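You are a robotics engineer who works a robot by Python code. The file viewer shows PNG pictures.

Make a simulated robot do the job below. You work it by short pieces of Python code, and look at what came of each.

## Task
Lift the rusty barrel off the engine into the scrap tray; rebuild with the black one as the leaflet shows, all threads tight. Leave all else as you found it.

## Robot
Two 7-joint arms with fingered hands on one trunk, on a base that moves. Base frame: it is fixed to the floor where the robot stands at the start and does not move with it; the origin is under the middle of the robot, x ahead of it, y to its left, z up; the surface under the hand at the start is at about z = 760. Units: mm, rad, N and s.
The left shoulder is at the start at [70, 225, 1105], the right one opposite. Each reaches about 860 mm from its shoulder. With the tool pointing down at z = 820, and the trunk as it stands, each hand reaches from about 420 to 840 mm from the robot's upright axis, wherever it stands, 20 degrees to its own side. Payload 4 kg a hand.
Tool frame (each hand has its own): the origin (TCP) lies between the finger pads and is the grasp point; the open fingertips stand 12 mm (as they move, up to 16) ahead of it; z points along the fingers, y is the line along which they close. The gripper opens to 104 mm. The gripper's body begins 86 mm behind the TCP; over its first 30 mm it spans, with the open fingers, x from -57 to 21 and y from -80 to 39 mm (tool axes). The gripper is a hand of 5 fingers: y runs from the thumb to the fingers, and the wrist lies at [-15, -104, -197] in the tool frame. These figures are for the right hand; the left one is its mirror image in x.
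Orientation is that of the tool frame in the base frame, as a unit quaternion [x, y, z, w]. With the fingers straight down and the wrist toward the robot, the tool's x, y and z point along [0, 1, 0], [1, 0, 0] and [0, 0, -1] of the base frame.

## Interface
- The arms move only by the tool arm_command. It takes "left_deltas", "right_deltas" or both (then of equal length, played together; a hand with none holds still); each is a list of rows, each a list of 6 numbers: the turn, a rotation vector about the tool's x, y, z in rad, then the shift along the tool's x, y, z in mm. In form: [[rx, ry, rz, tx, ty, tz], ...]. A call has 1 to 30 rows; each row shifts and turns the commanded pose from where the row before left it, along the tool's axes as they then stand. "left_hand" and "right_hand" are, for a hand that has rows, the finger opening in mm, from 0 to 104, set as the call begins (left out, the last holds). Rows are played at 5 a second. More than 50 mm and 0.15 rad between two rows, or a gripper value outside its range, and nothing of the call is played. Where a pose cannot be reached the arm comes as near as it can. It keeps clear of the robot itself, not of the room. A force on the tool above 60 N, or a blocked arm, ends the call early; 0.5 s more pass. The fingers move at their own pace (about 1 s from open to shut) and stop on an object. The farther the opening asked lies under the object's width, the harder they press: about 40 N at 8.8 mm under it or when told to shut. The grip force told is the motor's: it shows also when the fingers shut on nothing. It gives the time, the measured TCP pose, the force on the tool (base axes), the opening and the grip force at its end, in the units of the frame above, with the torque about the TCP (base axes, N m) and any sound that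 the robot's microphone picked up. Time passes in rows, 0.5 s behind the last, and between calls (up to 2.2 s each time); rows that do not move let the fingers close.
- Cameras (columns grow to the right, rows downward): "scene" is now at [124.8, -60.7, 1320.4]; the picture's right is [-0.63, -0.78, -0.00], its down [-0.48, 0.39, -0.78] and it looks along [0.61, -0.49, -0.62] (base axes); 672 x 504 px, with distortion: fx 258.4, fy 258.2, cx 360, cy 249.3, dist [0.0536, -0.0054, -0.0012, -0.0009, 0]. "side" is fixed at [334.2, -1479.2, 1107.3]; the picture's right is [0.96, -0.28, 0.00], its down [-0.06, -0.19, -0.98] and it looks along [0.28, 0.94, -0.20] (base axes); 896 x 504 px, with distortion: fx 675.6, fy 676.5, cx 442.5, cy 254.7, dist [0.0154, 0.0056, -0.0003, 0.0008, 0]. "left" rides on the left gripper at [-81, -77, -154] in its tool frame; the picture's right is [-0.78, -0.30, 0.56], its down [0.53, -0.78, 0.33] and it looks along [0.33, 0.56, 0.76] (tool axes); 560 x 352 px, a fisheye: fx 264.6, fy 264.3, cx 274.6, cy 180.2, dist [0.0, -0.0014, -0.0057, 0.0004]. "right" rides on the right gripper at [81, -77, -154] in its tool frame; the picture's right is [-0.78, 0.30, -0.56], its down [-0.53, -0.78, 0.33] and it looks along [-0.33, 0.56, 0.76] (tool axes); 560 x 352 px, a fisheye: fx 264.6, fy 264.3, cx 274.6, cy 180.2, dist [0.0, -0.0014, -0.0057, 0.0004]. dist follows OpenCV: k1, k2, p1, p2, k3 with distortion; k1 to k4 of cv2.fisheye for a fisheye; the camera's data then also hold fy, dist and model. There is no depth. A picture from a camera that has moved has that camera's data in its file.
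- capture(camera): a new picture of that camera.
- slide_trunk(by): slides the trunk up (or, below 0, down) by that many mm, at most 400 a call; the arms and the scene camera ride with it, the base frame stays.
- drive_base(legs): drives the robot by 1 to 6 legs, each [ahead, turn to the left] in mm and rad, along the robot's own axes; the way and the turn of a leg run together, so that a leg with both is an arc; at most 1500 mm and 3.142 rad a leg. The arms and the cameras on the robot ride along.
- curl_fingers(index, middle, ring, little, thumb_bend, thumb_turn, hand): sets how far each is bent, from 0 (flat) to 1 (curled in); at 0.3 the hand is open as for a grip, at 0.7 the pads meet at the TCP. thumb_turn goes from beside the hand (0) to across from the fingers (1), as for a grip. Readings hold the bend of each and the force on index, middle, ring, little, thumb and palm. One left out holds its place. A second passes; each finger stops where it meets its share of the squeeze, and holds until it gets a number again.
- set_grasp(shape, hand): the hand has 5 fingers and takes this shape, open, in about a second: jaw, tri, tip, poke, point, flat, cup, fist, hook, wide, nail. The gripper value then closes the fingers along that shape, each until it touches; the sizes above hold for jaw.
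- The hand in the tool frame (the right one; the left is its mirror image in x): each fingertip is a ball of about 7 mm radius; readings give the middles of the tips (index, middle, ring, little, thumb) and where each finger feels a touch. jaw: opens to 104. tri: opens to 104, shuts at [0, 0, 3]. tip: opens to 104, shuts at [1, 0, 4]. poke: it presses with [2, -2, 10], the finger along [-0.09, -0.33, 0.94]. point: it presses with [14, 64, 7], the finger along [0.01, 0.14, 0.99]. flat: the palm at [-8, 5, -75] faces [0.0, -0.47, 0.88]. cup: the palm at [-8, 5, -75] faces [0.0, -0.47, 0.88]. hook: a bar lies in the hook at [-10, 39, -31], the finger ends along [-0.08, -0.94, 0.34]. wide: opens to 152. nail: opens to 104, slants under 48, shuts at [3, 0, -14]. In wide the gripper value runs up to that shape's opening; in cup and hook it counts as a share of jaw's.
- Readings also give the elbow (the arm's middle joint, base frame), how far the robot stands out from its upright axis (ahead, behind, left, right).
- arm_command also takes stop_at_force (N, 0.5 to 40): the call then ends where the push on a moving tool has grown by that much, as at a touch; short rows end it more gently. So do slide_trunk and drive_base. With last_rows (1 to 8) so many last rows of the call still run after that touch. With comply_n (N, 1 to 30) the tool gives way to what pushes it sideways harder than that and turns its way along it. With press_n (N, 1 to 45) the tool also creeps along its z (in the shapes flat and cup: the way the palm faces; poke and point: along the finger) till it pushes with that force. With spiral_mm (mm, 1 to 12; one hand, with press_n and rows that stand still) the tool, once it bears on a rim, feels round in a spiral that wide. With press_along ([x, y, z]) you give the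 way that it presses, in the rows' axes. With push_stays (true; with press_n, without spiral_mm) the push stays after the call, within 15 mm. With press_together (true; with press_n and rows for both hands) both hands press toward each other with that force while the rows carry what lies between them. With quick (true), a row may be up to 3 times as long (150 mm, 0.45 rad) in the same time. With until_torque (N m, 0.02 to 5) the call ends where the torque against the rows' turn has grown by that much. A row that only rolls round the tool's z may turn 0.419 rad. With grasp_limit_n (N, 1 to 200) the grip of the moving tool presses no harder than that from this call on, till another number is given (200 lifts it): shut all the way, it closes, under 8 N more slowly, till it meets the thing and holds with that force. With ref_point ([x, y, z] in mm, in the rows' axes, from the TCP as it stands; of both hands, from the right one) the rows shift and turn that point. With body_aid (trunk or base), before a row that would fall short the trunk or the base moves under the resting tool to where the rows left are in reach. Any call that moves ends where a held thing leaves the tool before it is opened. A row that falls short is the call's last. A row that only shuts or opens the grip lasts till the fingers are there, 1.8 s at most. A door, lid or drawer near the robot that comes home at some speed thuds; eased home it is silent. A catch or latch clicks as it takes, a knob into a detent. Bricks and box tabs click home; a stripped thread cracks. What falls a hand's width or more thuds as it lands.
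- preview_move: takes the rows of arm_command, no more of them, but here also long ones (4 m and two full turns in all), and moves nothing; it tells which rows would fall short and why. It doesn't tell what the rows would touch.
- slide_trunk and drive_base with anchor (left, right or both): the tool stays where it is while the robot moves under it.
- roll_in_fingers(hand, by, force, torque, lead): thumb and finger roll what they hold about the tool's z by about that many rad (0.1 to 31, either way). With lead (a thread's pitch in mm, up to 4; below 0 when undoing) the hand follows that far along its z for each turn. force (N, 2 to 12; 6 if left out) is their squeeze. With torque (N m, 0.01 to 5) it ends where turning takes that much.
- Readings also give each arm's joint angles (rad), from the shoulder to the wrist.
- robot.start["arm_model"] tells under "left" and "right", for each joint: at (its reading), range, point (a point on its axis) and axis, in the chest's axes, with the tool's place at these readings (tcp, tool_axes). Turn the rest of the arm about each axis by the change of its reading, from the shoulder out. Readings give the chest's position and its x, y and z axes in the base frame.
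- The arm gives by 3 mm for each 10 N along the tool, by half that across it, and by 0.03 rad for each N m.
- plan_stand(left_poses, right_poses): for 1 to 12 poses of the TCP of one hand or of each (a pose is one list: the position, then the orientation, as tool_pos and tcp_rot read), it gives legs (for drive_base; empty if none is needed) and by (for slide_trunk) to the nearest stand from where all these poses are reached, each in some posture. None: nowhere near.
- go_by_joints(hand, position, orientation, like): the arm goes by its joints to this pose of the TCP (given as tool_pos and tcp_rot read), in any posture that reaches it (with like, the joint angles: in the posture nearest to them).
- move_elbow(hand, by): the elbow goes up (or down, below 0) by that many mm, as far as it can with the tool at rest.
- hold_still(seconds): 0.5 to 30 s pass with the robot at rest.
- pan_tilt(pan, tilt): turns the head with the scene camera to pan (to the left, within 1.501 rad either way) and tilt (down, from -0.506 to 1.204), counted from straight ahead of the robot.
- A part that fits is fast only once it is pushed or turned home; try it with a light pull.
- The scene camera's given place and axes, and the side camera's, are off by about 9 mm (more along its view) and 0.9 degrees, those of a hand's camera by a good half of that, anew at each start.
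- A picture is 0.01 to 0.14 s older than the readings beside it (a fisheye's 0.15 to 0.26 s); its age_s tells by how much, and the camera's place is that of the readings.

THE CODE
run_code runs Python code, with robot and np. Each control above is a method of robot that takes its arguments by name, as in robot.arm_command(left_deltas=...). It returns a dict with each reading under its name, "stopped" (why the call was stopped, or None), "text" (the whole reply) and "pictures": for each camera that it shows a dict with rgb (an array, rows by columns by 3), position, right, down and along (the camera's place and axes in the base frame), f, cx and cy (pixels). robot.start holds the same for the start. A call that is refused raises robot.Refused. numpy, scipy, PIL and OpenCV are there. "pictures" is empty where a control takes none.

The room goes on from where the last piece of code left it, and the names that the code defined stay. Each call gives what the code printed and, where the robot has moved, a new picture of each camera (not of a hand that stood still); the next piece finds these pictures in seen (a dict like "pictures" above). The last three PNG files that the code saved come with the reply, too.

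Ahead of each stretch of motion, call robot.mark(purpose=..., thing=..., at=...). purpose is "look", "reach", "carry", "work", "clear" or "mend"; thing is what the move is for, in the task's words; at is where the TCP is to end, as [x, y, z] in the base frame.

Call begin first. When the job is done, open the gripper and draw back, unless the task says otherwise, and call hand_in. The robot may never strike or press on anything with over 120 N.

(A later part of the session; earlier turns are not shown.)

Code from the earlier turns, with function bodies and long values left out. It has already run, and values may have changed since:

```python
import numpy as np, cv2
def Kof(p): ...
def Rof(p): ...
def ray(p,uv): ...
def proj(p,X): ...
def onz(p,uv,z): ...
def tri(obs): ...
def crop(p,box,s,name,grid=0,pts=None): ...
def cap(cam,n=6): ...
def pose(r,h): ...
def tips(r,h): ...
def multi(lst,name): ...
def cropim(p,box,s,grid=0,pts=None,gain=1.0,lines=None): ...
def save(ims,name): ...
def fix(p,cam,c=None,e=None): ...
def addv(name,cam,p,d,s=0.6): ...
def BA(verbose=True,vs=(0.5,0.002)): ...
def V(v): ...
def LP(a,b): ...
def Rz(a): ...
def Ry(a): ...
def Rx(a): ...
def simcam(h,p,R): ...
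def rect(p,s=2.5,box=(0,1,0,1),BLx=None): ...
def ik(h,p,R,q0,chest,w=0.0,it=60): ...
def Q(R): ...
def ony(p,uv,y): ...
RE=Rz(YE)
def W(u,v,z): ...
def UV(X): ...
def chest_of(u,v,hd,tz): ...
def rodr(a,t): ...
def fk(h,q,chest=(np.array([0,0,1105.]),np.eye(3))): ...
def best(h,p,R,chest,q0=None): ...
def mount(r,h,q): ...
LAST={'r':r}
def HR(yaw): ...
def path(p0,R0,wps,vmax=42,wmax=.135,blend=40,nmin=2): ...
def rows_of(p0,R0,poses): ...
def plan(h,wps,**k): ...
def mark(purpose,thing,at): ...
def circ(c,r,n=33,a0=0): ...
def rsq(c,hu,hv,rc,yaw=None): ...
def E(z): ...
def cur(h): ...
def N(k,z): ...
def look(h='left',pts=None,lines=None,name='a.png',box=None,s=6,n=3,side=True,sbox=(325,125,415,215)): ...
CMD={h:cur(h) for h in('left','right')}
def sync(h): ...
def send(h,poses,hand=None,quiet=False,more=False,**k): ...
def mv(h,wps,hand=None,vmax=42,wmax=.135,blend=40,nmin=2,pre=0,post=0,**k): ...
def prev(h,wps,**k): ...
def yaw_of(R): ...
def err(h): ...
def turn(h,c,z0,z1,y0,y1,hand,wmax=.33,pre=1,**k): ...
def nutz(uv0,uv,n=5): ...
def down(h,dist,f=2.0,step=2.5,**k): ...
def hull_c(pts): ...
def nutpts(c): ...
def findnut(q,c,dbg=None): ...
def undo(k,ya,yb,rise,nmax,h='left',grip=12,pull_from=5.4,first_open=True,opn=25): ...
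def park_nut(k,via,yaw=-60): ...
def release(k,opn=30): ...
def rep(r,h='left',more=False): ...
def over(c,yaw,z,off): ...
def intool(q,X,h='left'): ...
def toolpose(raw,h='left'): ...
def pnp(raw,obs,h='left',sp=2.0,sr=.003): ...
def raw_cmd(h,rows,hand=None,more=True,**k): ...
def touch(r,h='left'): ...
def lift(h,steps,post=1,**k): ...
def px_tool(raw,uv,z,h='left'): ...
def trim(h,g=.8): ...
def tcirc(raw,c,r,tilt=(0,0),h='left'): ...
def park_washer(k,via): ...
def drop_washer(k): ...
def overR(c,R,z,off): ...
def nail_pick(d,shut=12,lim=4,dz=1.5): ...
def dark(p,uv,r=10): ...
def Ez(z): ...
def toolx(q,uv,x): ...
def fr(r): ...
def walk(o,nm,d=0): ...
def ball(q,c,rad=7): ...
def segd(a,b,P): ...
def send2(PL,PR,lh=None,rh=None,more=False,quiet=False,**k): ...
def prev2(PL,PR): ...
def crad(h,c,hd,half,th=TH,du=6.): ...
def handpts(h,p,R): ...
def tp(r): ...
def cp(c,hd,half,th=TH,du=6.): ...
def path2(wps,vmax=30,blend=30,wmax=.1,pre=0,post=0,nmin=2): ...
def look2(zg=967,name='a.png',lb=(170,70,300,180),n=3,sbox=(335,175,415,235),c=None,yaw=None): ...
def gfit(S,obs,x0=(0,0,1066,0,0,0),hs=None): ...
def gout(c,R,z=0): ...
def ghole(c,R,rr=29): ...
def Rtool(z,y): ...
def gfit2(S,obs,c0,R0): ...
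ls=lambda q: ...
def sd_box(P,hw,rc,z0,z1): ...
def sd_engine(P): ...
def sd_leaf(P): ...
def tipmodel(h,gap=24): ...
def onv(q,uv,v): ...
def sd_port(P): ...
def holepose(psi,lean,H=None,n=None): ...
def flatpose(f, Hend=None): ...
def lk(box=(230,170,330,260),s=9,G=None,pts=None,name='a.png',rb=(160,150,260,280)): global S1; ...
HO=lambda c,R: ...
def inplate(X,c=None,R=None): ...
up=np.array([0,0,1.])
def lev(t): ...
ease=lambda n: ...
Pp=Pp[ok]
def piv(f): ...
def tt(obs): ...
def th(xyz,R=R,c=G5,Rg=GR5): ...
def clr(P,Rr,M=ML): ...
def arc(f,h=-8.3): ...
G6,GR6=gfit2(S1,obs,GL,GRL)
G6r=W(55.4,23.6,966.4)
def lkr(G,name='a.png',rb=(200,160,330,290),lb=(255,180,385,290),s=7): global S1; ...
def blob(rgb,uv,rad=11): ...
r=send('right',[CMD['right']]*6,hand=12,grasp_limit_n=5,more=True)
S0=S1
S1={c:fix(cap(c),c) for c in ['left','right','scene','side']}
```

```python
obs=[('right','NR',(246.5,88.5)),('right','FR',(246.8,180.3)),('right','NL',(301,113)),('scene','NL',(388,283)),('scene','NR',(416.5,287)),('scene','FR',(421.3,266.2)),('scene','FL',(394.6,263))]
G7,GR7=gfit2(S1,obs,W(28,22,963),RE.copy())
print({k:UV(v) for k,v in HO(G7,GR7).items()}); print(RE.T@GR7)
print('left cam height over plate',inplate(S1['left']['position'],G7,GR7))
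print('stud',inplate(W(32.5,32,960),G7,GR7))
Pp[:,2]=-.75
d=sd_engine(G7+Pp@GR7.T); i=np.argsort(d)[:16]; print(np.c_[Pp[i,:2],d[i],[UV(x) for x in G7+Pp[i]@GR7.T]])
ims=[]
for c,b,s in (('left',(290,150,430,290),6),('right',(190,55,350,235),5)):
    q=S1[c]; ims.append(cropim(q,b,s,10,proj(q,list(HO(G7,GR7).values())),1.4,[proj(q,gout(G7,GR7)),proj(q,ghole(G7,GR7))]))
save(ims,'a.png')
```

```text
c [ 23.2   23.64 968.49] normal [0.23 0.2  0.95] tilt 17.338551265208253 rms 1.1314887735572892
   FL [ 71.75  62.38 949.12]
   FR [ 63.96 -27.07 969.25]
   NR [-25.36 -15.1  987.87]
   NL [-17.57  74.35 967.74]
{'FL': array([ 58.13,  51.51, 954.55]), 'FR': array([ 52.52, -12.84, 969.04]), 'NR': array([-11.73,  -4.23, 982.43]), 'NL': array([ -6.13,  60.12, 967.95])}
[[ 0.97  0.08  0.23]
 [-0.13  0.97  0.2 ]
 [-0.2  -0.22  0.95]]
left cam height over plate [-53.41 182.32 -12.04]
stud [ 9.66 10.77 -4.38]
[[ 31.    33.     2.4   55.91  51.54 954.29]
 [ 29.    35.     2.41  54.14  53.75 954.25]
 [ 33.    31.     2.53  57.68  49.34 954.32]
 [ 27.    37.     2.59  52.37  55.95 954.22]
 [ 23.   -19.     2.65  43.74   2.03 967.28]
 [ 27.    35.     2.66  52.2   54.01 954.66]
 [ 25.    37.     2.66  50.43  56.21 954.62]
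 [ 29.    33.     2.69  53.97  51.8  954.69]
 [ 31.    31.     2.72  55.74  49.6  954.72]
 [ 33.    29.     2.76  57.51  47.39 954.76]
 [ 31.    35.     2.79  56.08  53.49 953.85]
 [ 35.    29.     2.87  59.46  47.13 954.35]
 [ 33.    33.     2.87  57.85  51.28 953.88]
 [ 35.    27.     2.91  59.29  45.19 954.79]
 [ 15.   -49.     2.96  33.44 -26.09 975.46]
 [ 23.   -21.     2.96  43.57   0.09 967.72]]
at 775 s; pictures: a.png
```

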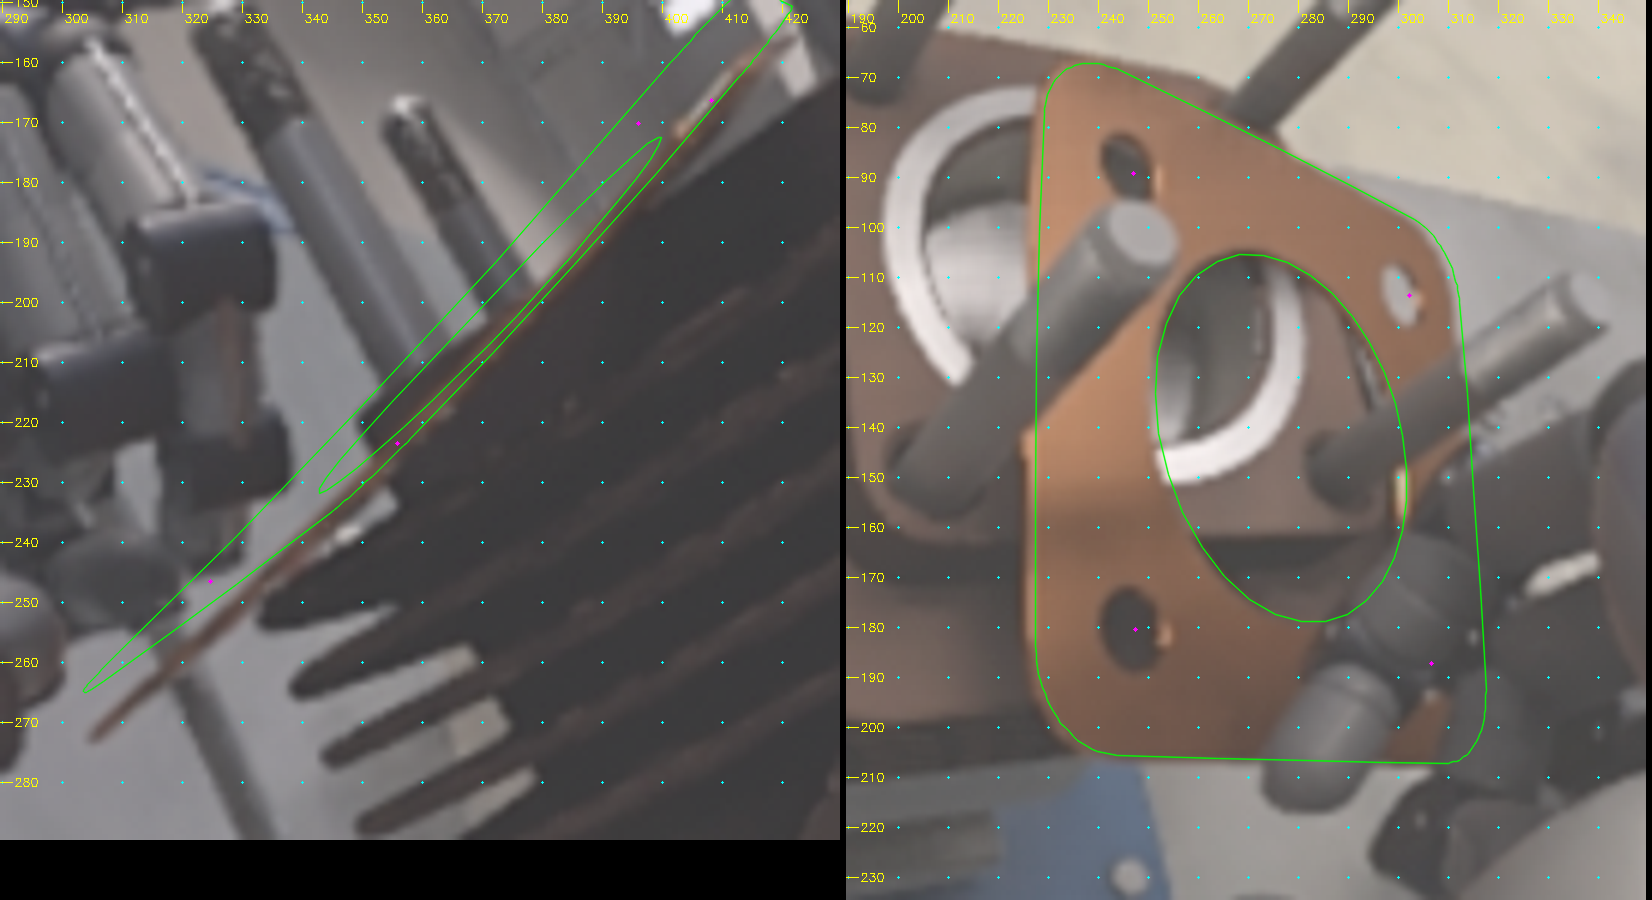

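```python
G7=G7-[0,0,3]
def HH(hd,pitch,roll=0):
    zz=RE@np.array([np.cos(np.radians(hd)),np.sin(np.radians(hd)),0]); return np.c_[np.cross(up,zz),up,zz]@Rx(pitch)@Rz(roll)
RH=HH(-88,7); TH=np.array([0.3,-31.5,3.0])
def tw(u,v,z,R=None): R=RH if R is None else R; return W(u,v,z)-R@TH,R
mark('mend','copper head gasket',tw(14,14,992)[0])
pr,Rr=CMD['right']; p,R=CMD['left']
PR=path(pr,Rr,[(pr+[0,0,75],Rr),(W(80,-55,1085),HR(125))],vmax=22)
PL=path(p,R,[(p+RE@[0,40,0],R),(W(25,108,985),RH)],vmax=14)
prev2(PL,PR)
r=send2(PL,PR,more=True)
r=rep(robot.set_grasp(shape='nail',hand='left'),'left',True)
r=mv('left',[tw(18,92,945)],hand=49,vmax=6,post=3,more=True); print(r['left_fingertips'],UV(tips(r,'left')[4]))
lk(box=(240,130,420,290),s=5,G=(G7,GR7),rb=(160,60,300,200))
```

```text
9 every row is in reach
left fingertips at the last pose, as now bent (base frame): [[557.0, -228.0, 988.0], [570.0, -240.0, 988.0], [587.0, -233.0, 986.0], [598.0, -227.0, 986.0], [558.0, -286.0, 962.0]]
right fingertips at the last pose, as now bent (base frame): [[585.0, -445.0, 1099.0], [604.0, -455.0, 1132.0], [620.0, -449.0, 1140.0], [630.0, -445.0, 1147.0], [599.0, -469.0, 1100.0]]
t 776.8 left uvz [ 24.42 106.02 985.4 ] rpy [-40.48 -80.28 -53.58] F [-0.7   0.83 -1.  ] M [0.   0.   0.02] gap 49.3 grip 0.1 stop: None
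    ff [0.1, 0.0, 0.0, 0.0, 0.1, 0.0] tips [-4.7, -4.8, -57.9] [0.9, -23.8, 3.1] q [0.211, 0.274, -0.377, 1.145, 2.487, -1.503, -1.965] elbow [-250.21  380.04 1016.6 ] chest z 1326.5 ['f: [1.396, -5.061]', ' of: [3.84, -1.92]']
t 776.8 right uvz [  81.78  -56.27 1083.6 ] rpy [ -0.32   0.12 125.37] F [-0.12 -0.72  0.6 ] M [-0.    0.01  0.01] gap 13.1 grip 0.1 stop: None
    ff [0.0, 0.0, 0.0, 0.0, 0.1, 0.0] tips [2.6, 13.6, -13.8] [2.4, -14.1, -14.6] q [1.133, 0.585, -1.028, 1.489, 1.819, -1.682, -1.332] elbow [ -83.33 -325.92 1214.5 ] chest z 1326.5 ['f: [1.396, -5.061]', ' of: [3.84, -1.92]']
t 777.7 left uvz [ 24.83 105.96 985.6 ] rpy [-40.81 -80.33 -53.42] F [-0.35 -0.44 -0.2 ] M [0.02 0.02 0.04] gap 102.7 grip 0.0 stop: None
    ff [0.0, 0.1, 0.0, 0.0, 0.0, 0.0] tips [1.2, 56.6, 3.2] [0.1, -57.7, 2.0] q [0.211, 0.274, -0.377, 1.143, 2.487, -1.503, -1.965] elbow [-250.09  375.32 1018.4 ] chest z 1326.5 []
t 779.5 left uvz [ 17.48  89.66 977.8 ] rpy [-40.81 -80.33 -53.42] F [-0.28 -0.23 -0.1 ] M [-0.04  0.01  0.01] gap 49.4 grip 0.0 stop: None
    ff [0.0, 0.0, 0.0, 0.1, 0.0, 0.0] tips [-1.0, 31.0, -13.0] [-1.3, -31.9, -14.3] q [0.199, 0.244, -0.386, 1.138, 2.466, -1.492, -1.99] elbow [-252.9   367.06 1013.5 ] chest z 1326.5 ['f: [1.396, -5.061]']
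[[-1.0, 31.0, -13.0], [8.8, -4.2, -47.0], [25.0, -6.7, -55.0], [36.3, -7.8, -62.2], [-1.3, -31.9, -14.3]] [ 15.62 107.85 947.98]
at 780 s; pictures: scene, right, left, side, a.png
```

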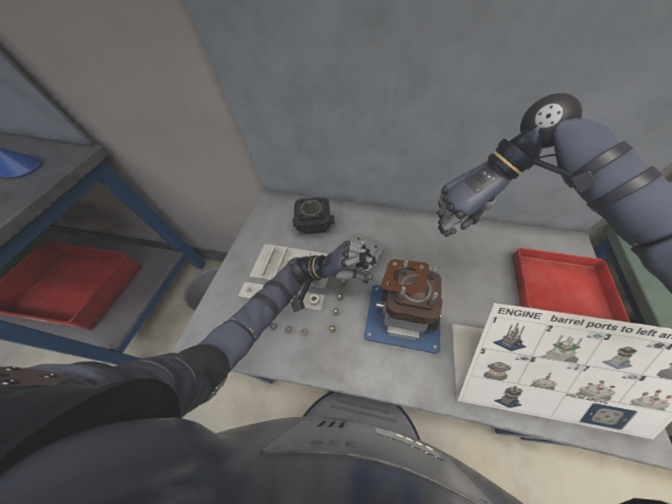

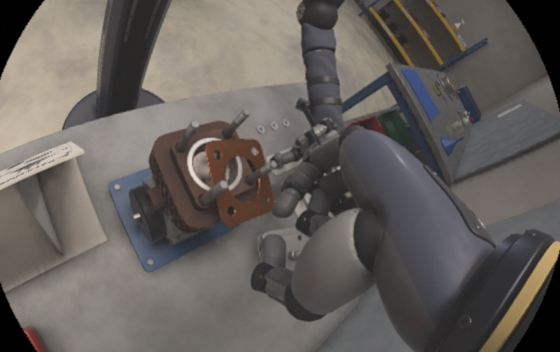

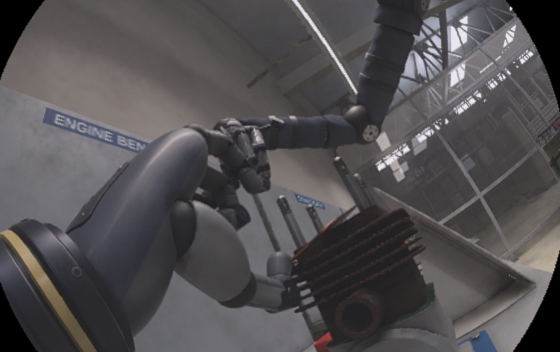

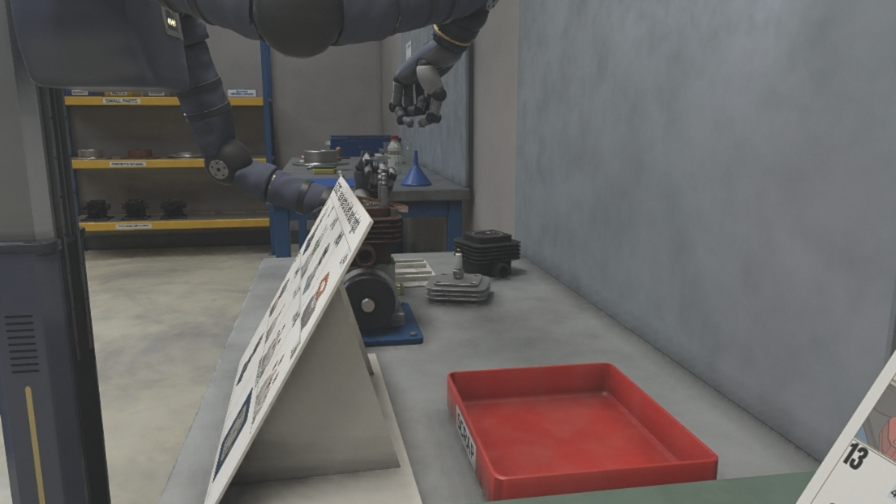

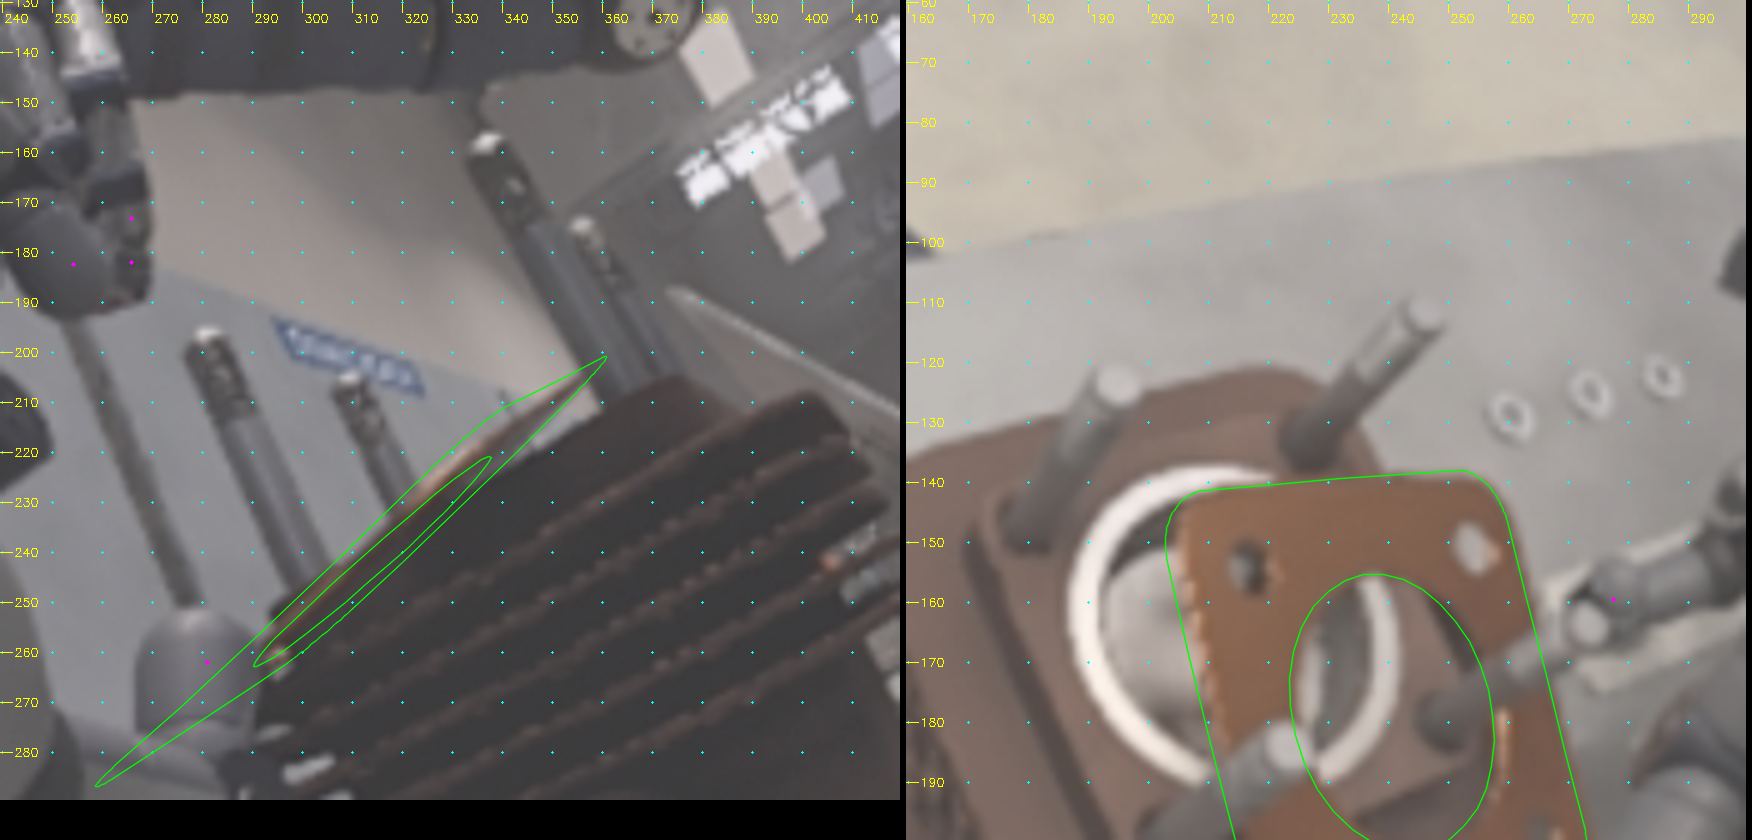

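```python
TH=np.array([0,-41,3.0])
r=mv('left',[tw(17,84,944)],hand=68,vmax=4,post=2,more=True); print(r['left_fingertips'],UV(tips(r,'left')[4]),r['left_bend'])
lk(box=(240,170,400,320),s=5,G=(G7,GR7),rb=(190,110,330,240))
```

```text
t 781.1 left uvz [ 16.88  81.34 987.1 ] rpy [-40.81 -80.33 -53.42] F [ 0.52 -0.14  0.1 ] M [ 0.02  0.02 -0.01] gap 67.1 grip 0.0 stop: None
    ff [0.0, 0.0, 0.1, 0.0, 0.0, 0.1] tips [-0.4, 41.9, 0.9] [-0.4, -42.7, 0.5] q [0.19, 0.237, -0.387, 1.182, 2.456, -1.457, -1.97] elbow [-256.49  362.24 1016.4 ] chest z 1326.5 ['f: [1.396, -5.061]']
[[-0.4, 41.9, 0.9], [8.8, -4.2, -47.0], [25.0, -6.7, -55.0], [36.3, -7.8, -62.2], [-0.4, -42.7, 0.5]] [ 16.3   86.26 944.68] [0.45, 0.93, 0.95, 0.96, 0.41, 1.0]
at 781 s; pictures: scene, left, side, a.png
```

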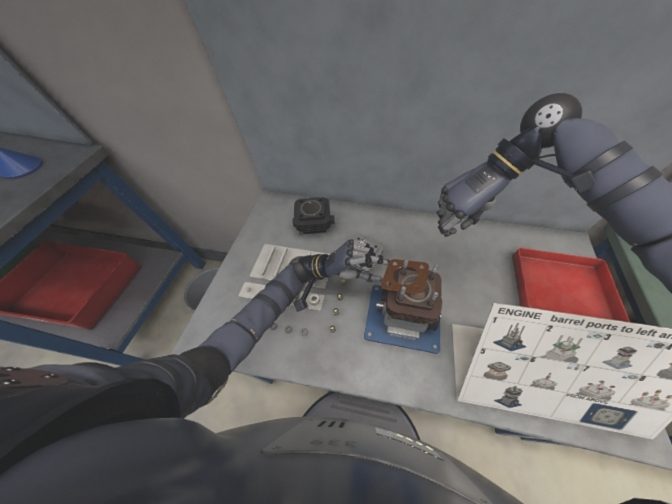

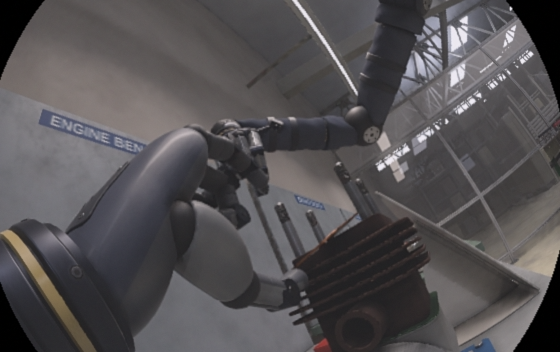

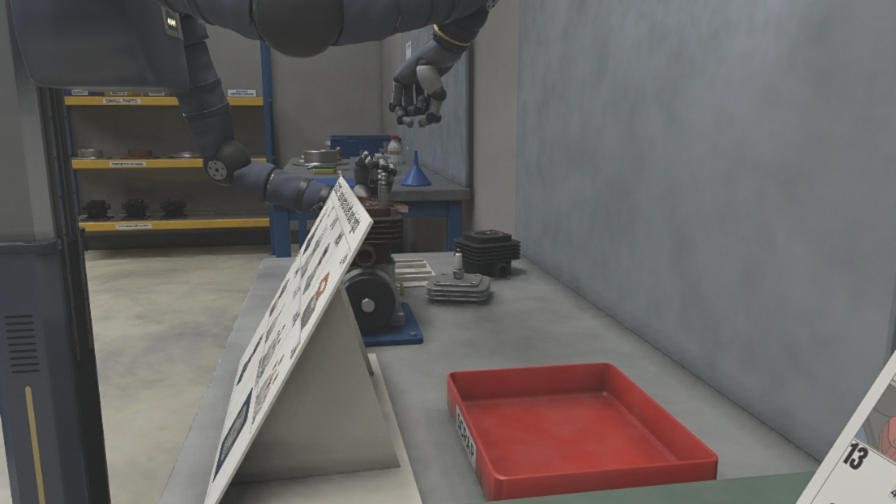

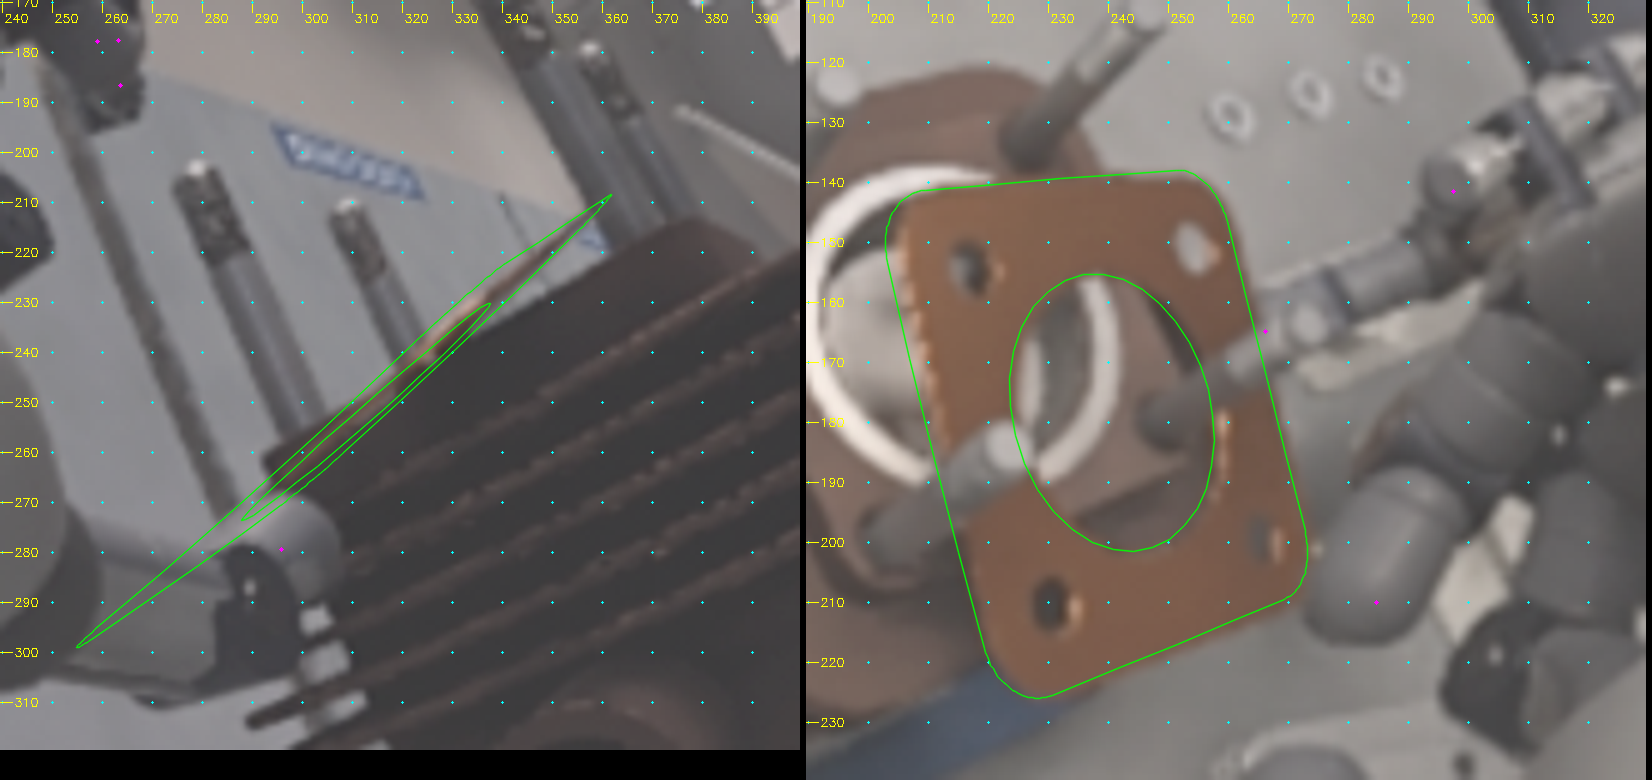

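```python
TH=np.array([-.3,-42.3,.8]); trim('left',.7)
r=mv('left',[tw(16,68,945),tw(16,67,959),tw(15,57,975)],vmax=3.5,blend=5,post=2,stop_at_force=3,more=True); print(UV(tips(r,'left')[4]),touch(r))
lk(box=(240,170,400,320),s=5,rb=(190,110,330,240))
```

```text
t 785.4 left uvz [  15.12   53.58 1016.7 ] rpy [-40.85 -80.33 -53.54] F [ 0.18  0.22 -1.  ] M [ 0.03 -0.03  0.04] gap 66.7 grip 0.1 stop: None
    ff [0.0, 0.0, 0.0, 0.1, 0.6, 0.0] tips [-0.4, 41.9, 0.9] [3.8, -41.1, -1.6] q [0.171, 0.222, -0.412, 1.323, 2.435, -1.337, -1.911] elbow [-262.52  360.36 1008.3 ] chest z 1325.9 ['f: [1.571, -4.887]']
[ 18.69  60.49 976.13] ['left_touch: [-, -, -, -, [4.4, -35.9, -0.2]]']
at 785 s; pictures: scene, left, side, a.png
```

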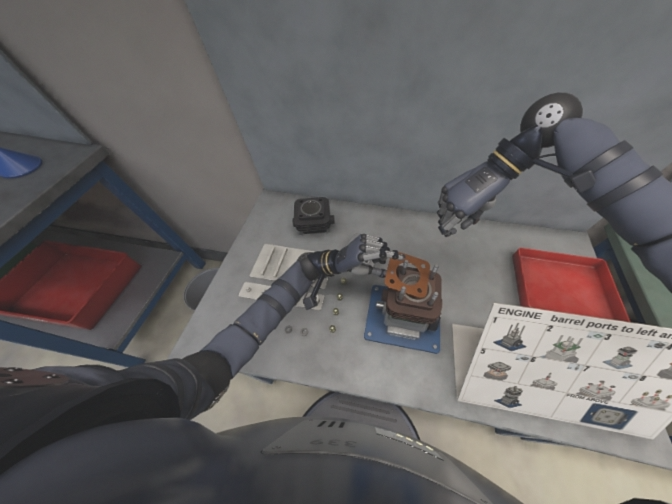

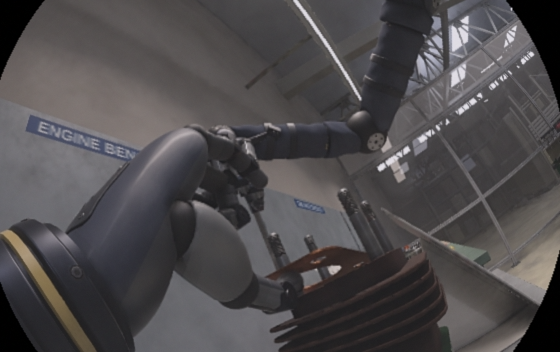

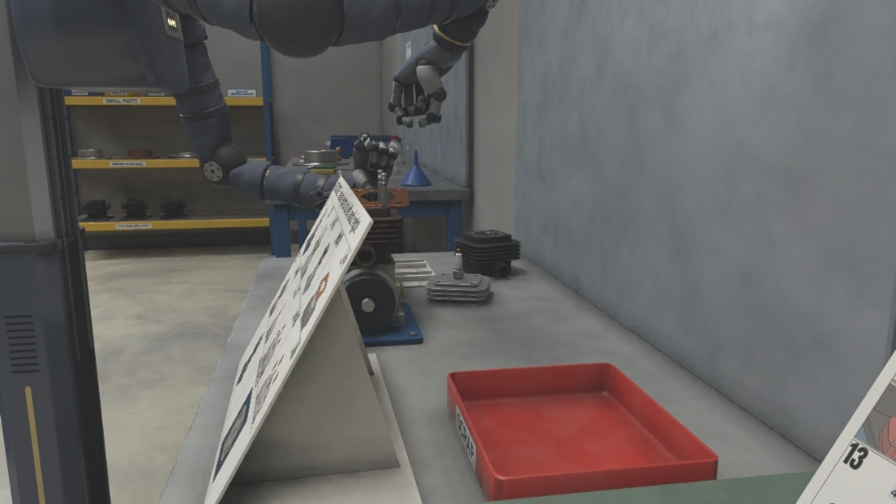

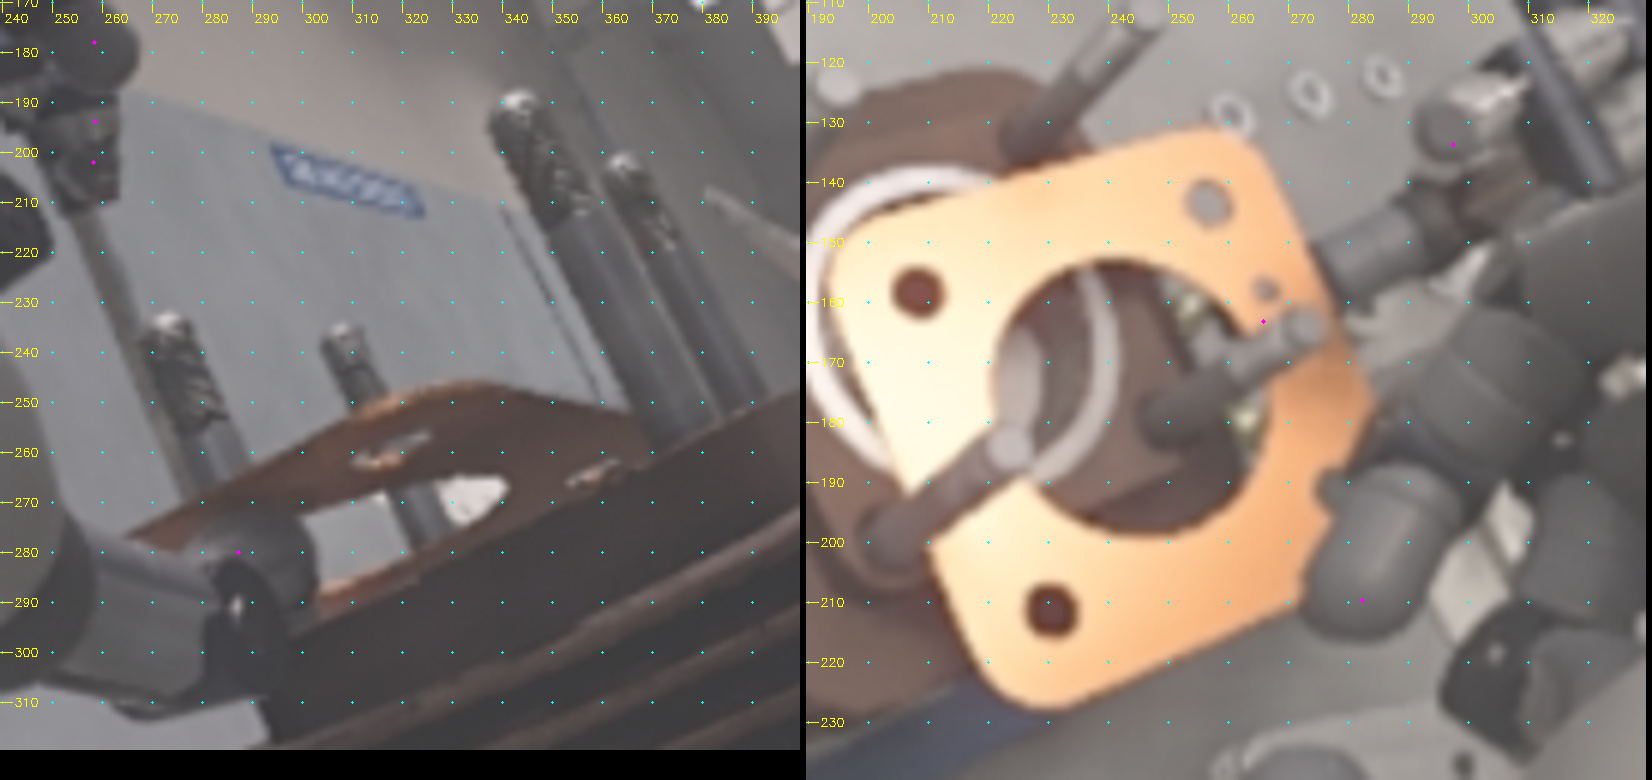

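```python
r=mv('left',[tw(12,48,982),tw(11,37,988),tw(11,28,991)],vmax=3.5,blend=5,post=2,stop_at_force=3,more=True); print(UV(tips(r,'left')[4]),touch(r))
lk(box=(230,190,400,340),s=5,rb=(185,110,325,240))
```

```text
t 788.4 left uvz [  11.05   23.05 1031.4 ] rpy [-40.85 -80.33 -53.54] F [-0.3  -0.03 -1.2 ] M [0.01 0.02 0.  ] gap 68.4 grip 0.0 stop: None
    ff [0.0, 0.0, 0.1, 0.0, 0.1, 0.0] tips [-0.4, 41.9, 0.9] [1.9, -42.9, 0.5] q [0.171, 0.19, -0.449, 1.382, 2.412, -1.255, -1.895] elbow [-263.16  350.64 1006.8 ] chest z 1325.4 ['f: [1.745, -2.094]']
[ 12.77  28.05 988.78] []
at 788 s; pictures: scene, left, side, a.png
```

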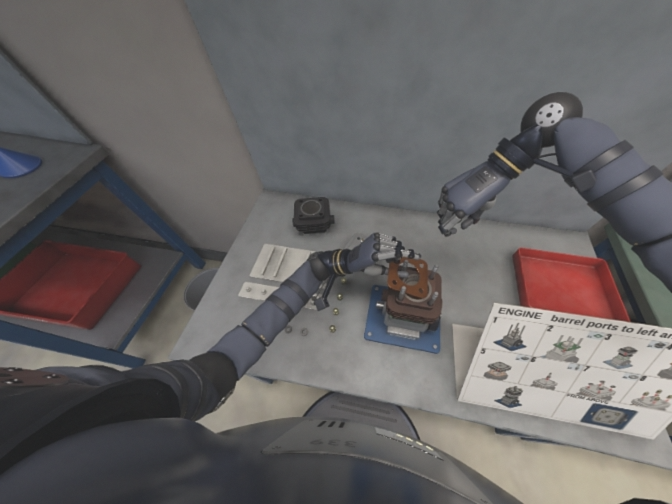

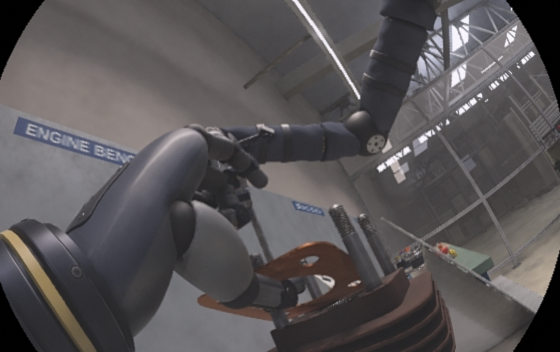

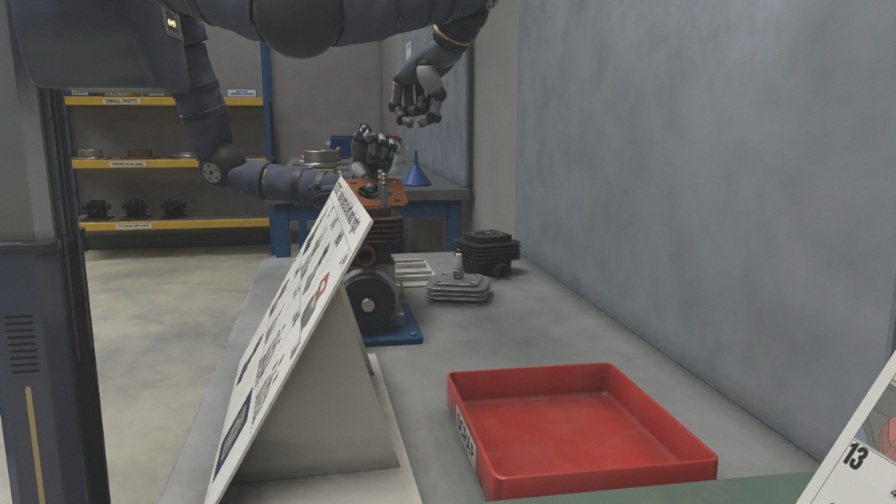

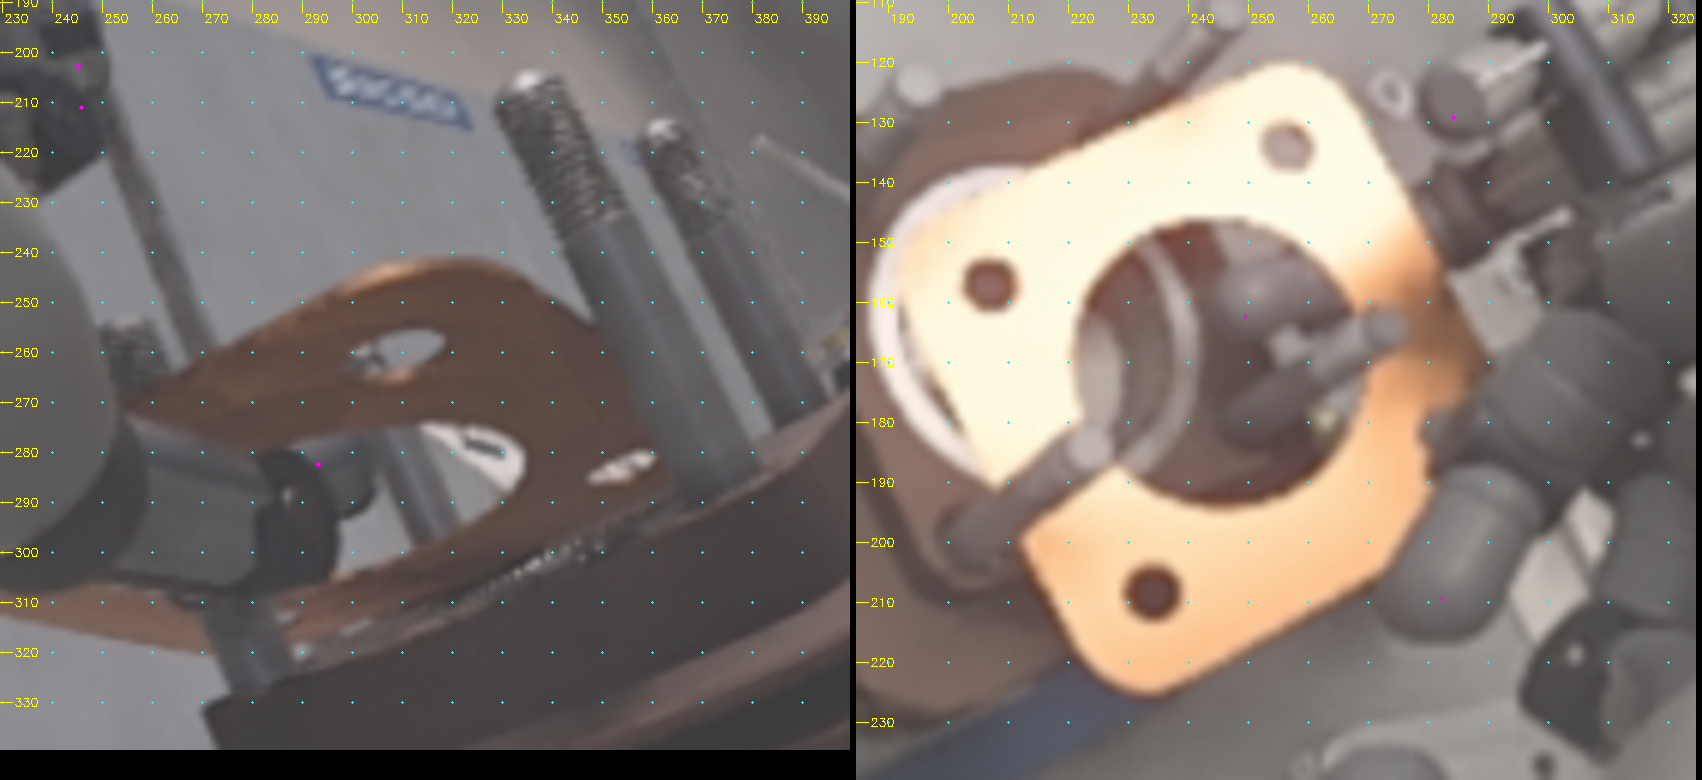

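```python
S1={c:fix(cap(c),c) for c in ['left','right','scene','side']}
obs=[('right','NR',(207,157)),('right','FR',(234.2,208.4)),('right','NL',(256.4,133.8)),('left','NL',(309.3,260.7)),('left','NR',(354,283))]
G8,GR8=gfit2(S1,obs,W(20,18,982),RE@Rx(20))
print(RE.T@GR8); p,R=cur('left')
B=ghole(G8,GR8); Bt=(B-p)@R; i=np.argsort(abs(Bt[:,0]-1)+100*(Bt[:,2]>0))[:3]; print('bore edge in tool',Bt[i])
print('stud in plate',inplate(W(32.5,32,988),G8,GR8))
raw=cap('left'); print('IP guess',[px_tool(raw,(288,293),z) for z in (-25,-20,-15)])
save([cropim(S1['scene'],(360,225,450,305),9,10,None,1.4),cropim(S1['side'],(335,150,425,225),9,10,None,1.4)],'b.png')
```

```text
c [ 18.68  24.77 978.48] normal [ 0.14 -0.33  0.94] tilt 20.662788217949085 rms 0.7945950138330464
   FL [ 62.59  71.75 988.44]
   FR [ 65.88 -14.95 957.8 ]
   NR [-25.22 -22.21 968.52]
   NL [-28.52  64.49 999.17]
[[ 0.99 -0.04  0.14]
 [ 0.08  0.94 -0.33]
 [-0.12  0.33  0.94]]
bore edge in tool [[  1.9  -45.91 -22.5 ]
 [ -3.48 -45.6  -20.67]
 [  7.5  -46.48 -23.26]]
stud in plate [13.14  9.49  8.43]
IP guess [array([ -5.92, -52.51, -25.  ]), array([ -3.08, -51.6 , -20.  ]), array([ -0.23, -50.68, -15.  ])]
at 788 s; pictures: b.png
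```

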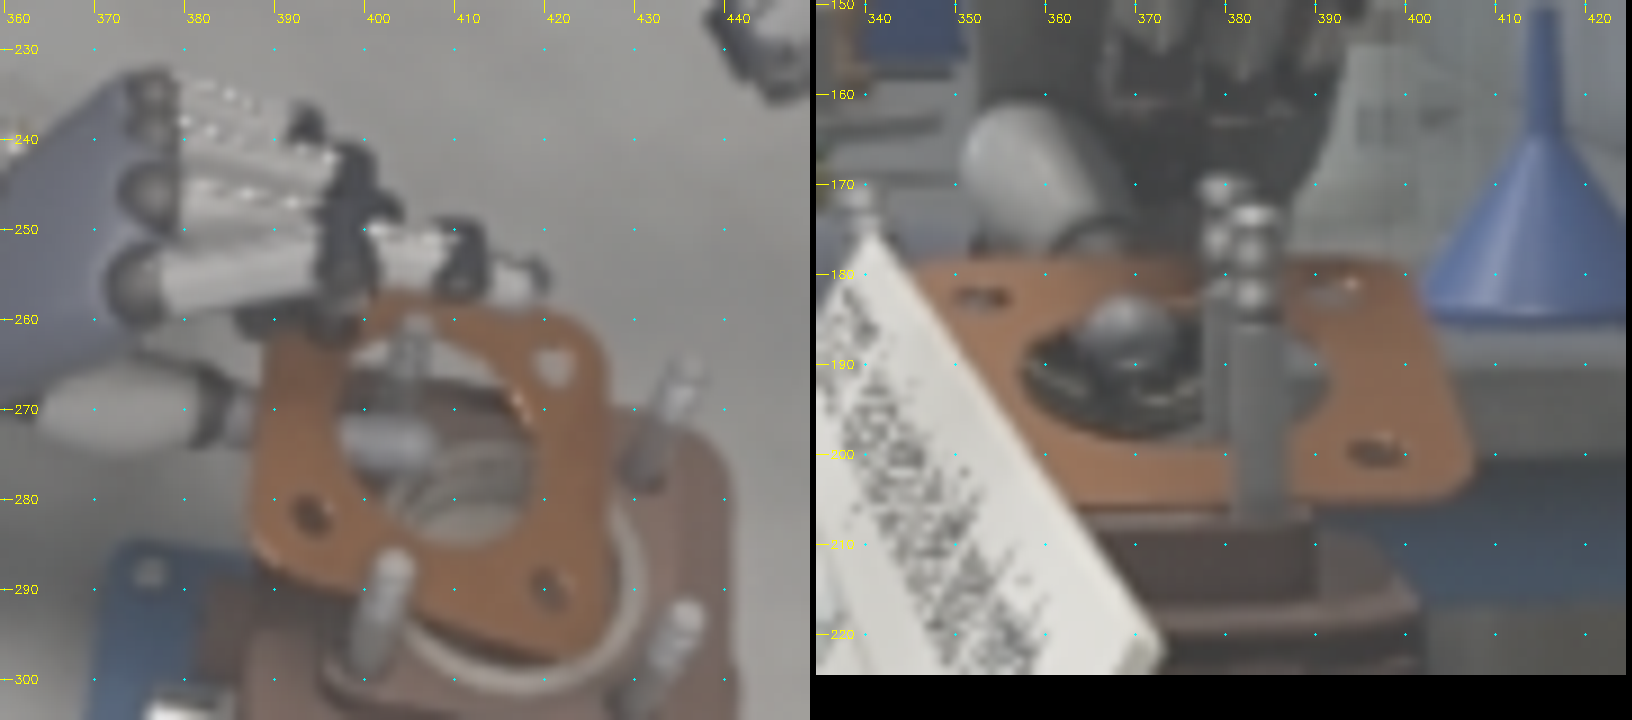

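```python
r=mv('left',[tw(11,21,991.5)],vmax=3.5,post=1,stop_at_force=3)
p,R=CMD['left']
r=send('left',[CMD['left']]*5,hand=44,grasp_limit_n=2,more=True); print(UV(tips(r,'left')[4]),touch(r))
lk(box=(230,190,400,340),s=5,rb=(185,110,325,240))
```

```text
t 789.5 left uvz [  11.43   16.85 1032.7 ] rpy [-40.81 -80.33 -53.42] F [-0.41  0.96 -1.1 ] M [-0.03 -0.01  0.02] gap 68.4 grip 0.1 stop: None
t 792.6 left uvz [  11.55   16.66 1032.7 ] rpy [-40.41 -80.39 -53.74] F [ 0.08 -0.7  -0.1 ] M [-0.06  0.02  0.04] gap 44.3 grip 0.2 stop: None
    ff [0.0, 0.1, 0.0, 0.0, 0.1, 0.1] tips [-0.9, 28.7, -14.0] [-1.6, -29.5, -15.0] q [0.176, 0.178, -0.454, 1.379, 2.403, -1.246, -1.897] elbow [-261.21  342.1  1005.1 ] chest z 1325.4 ['of: [1.745, -1.92]']
[   9.4    35.24 1005.35] []
at 793 s; pictures: scene, left, side, a.png
```

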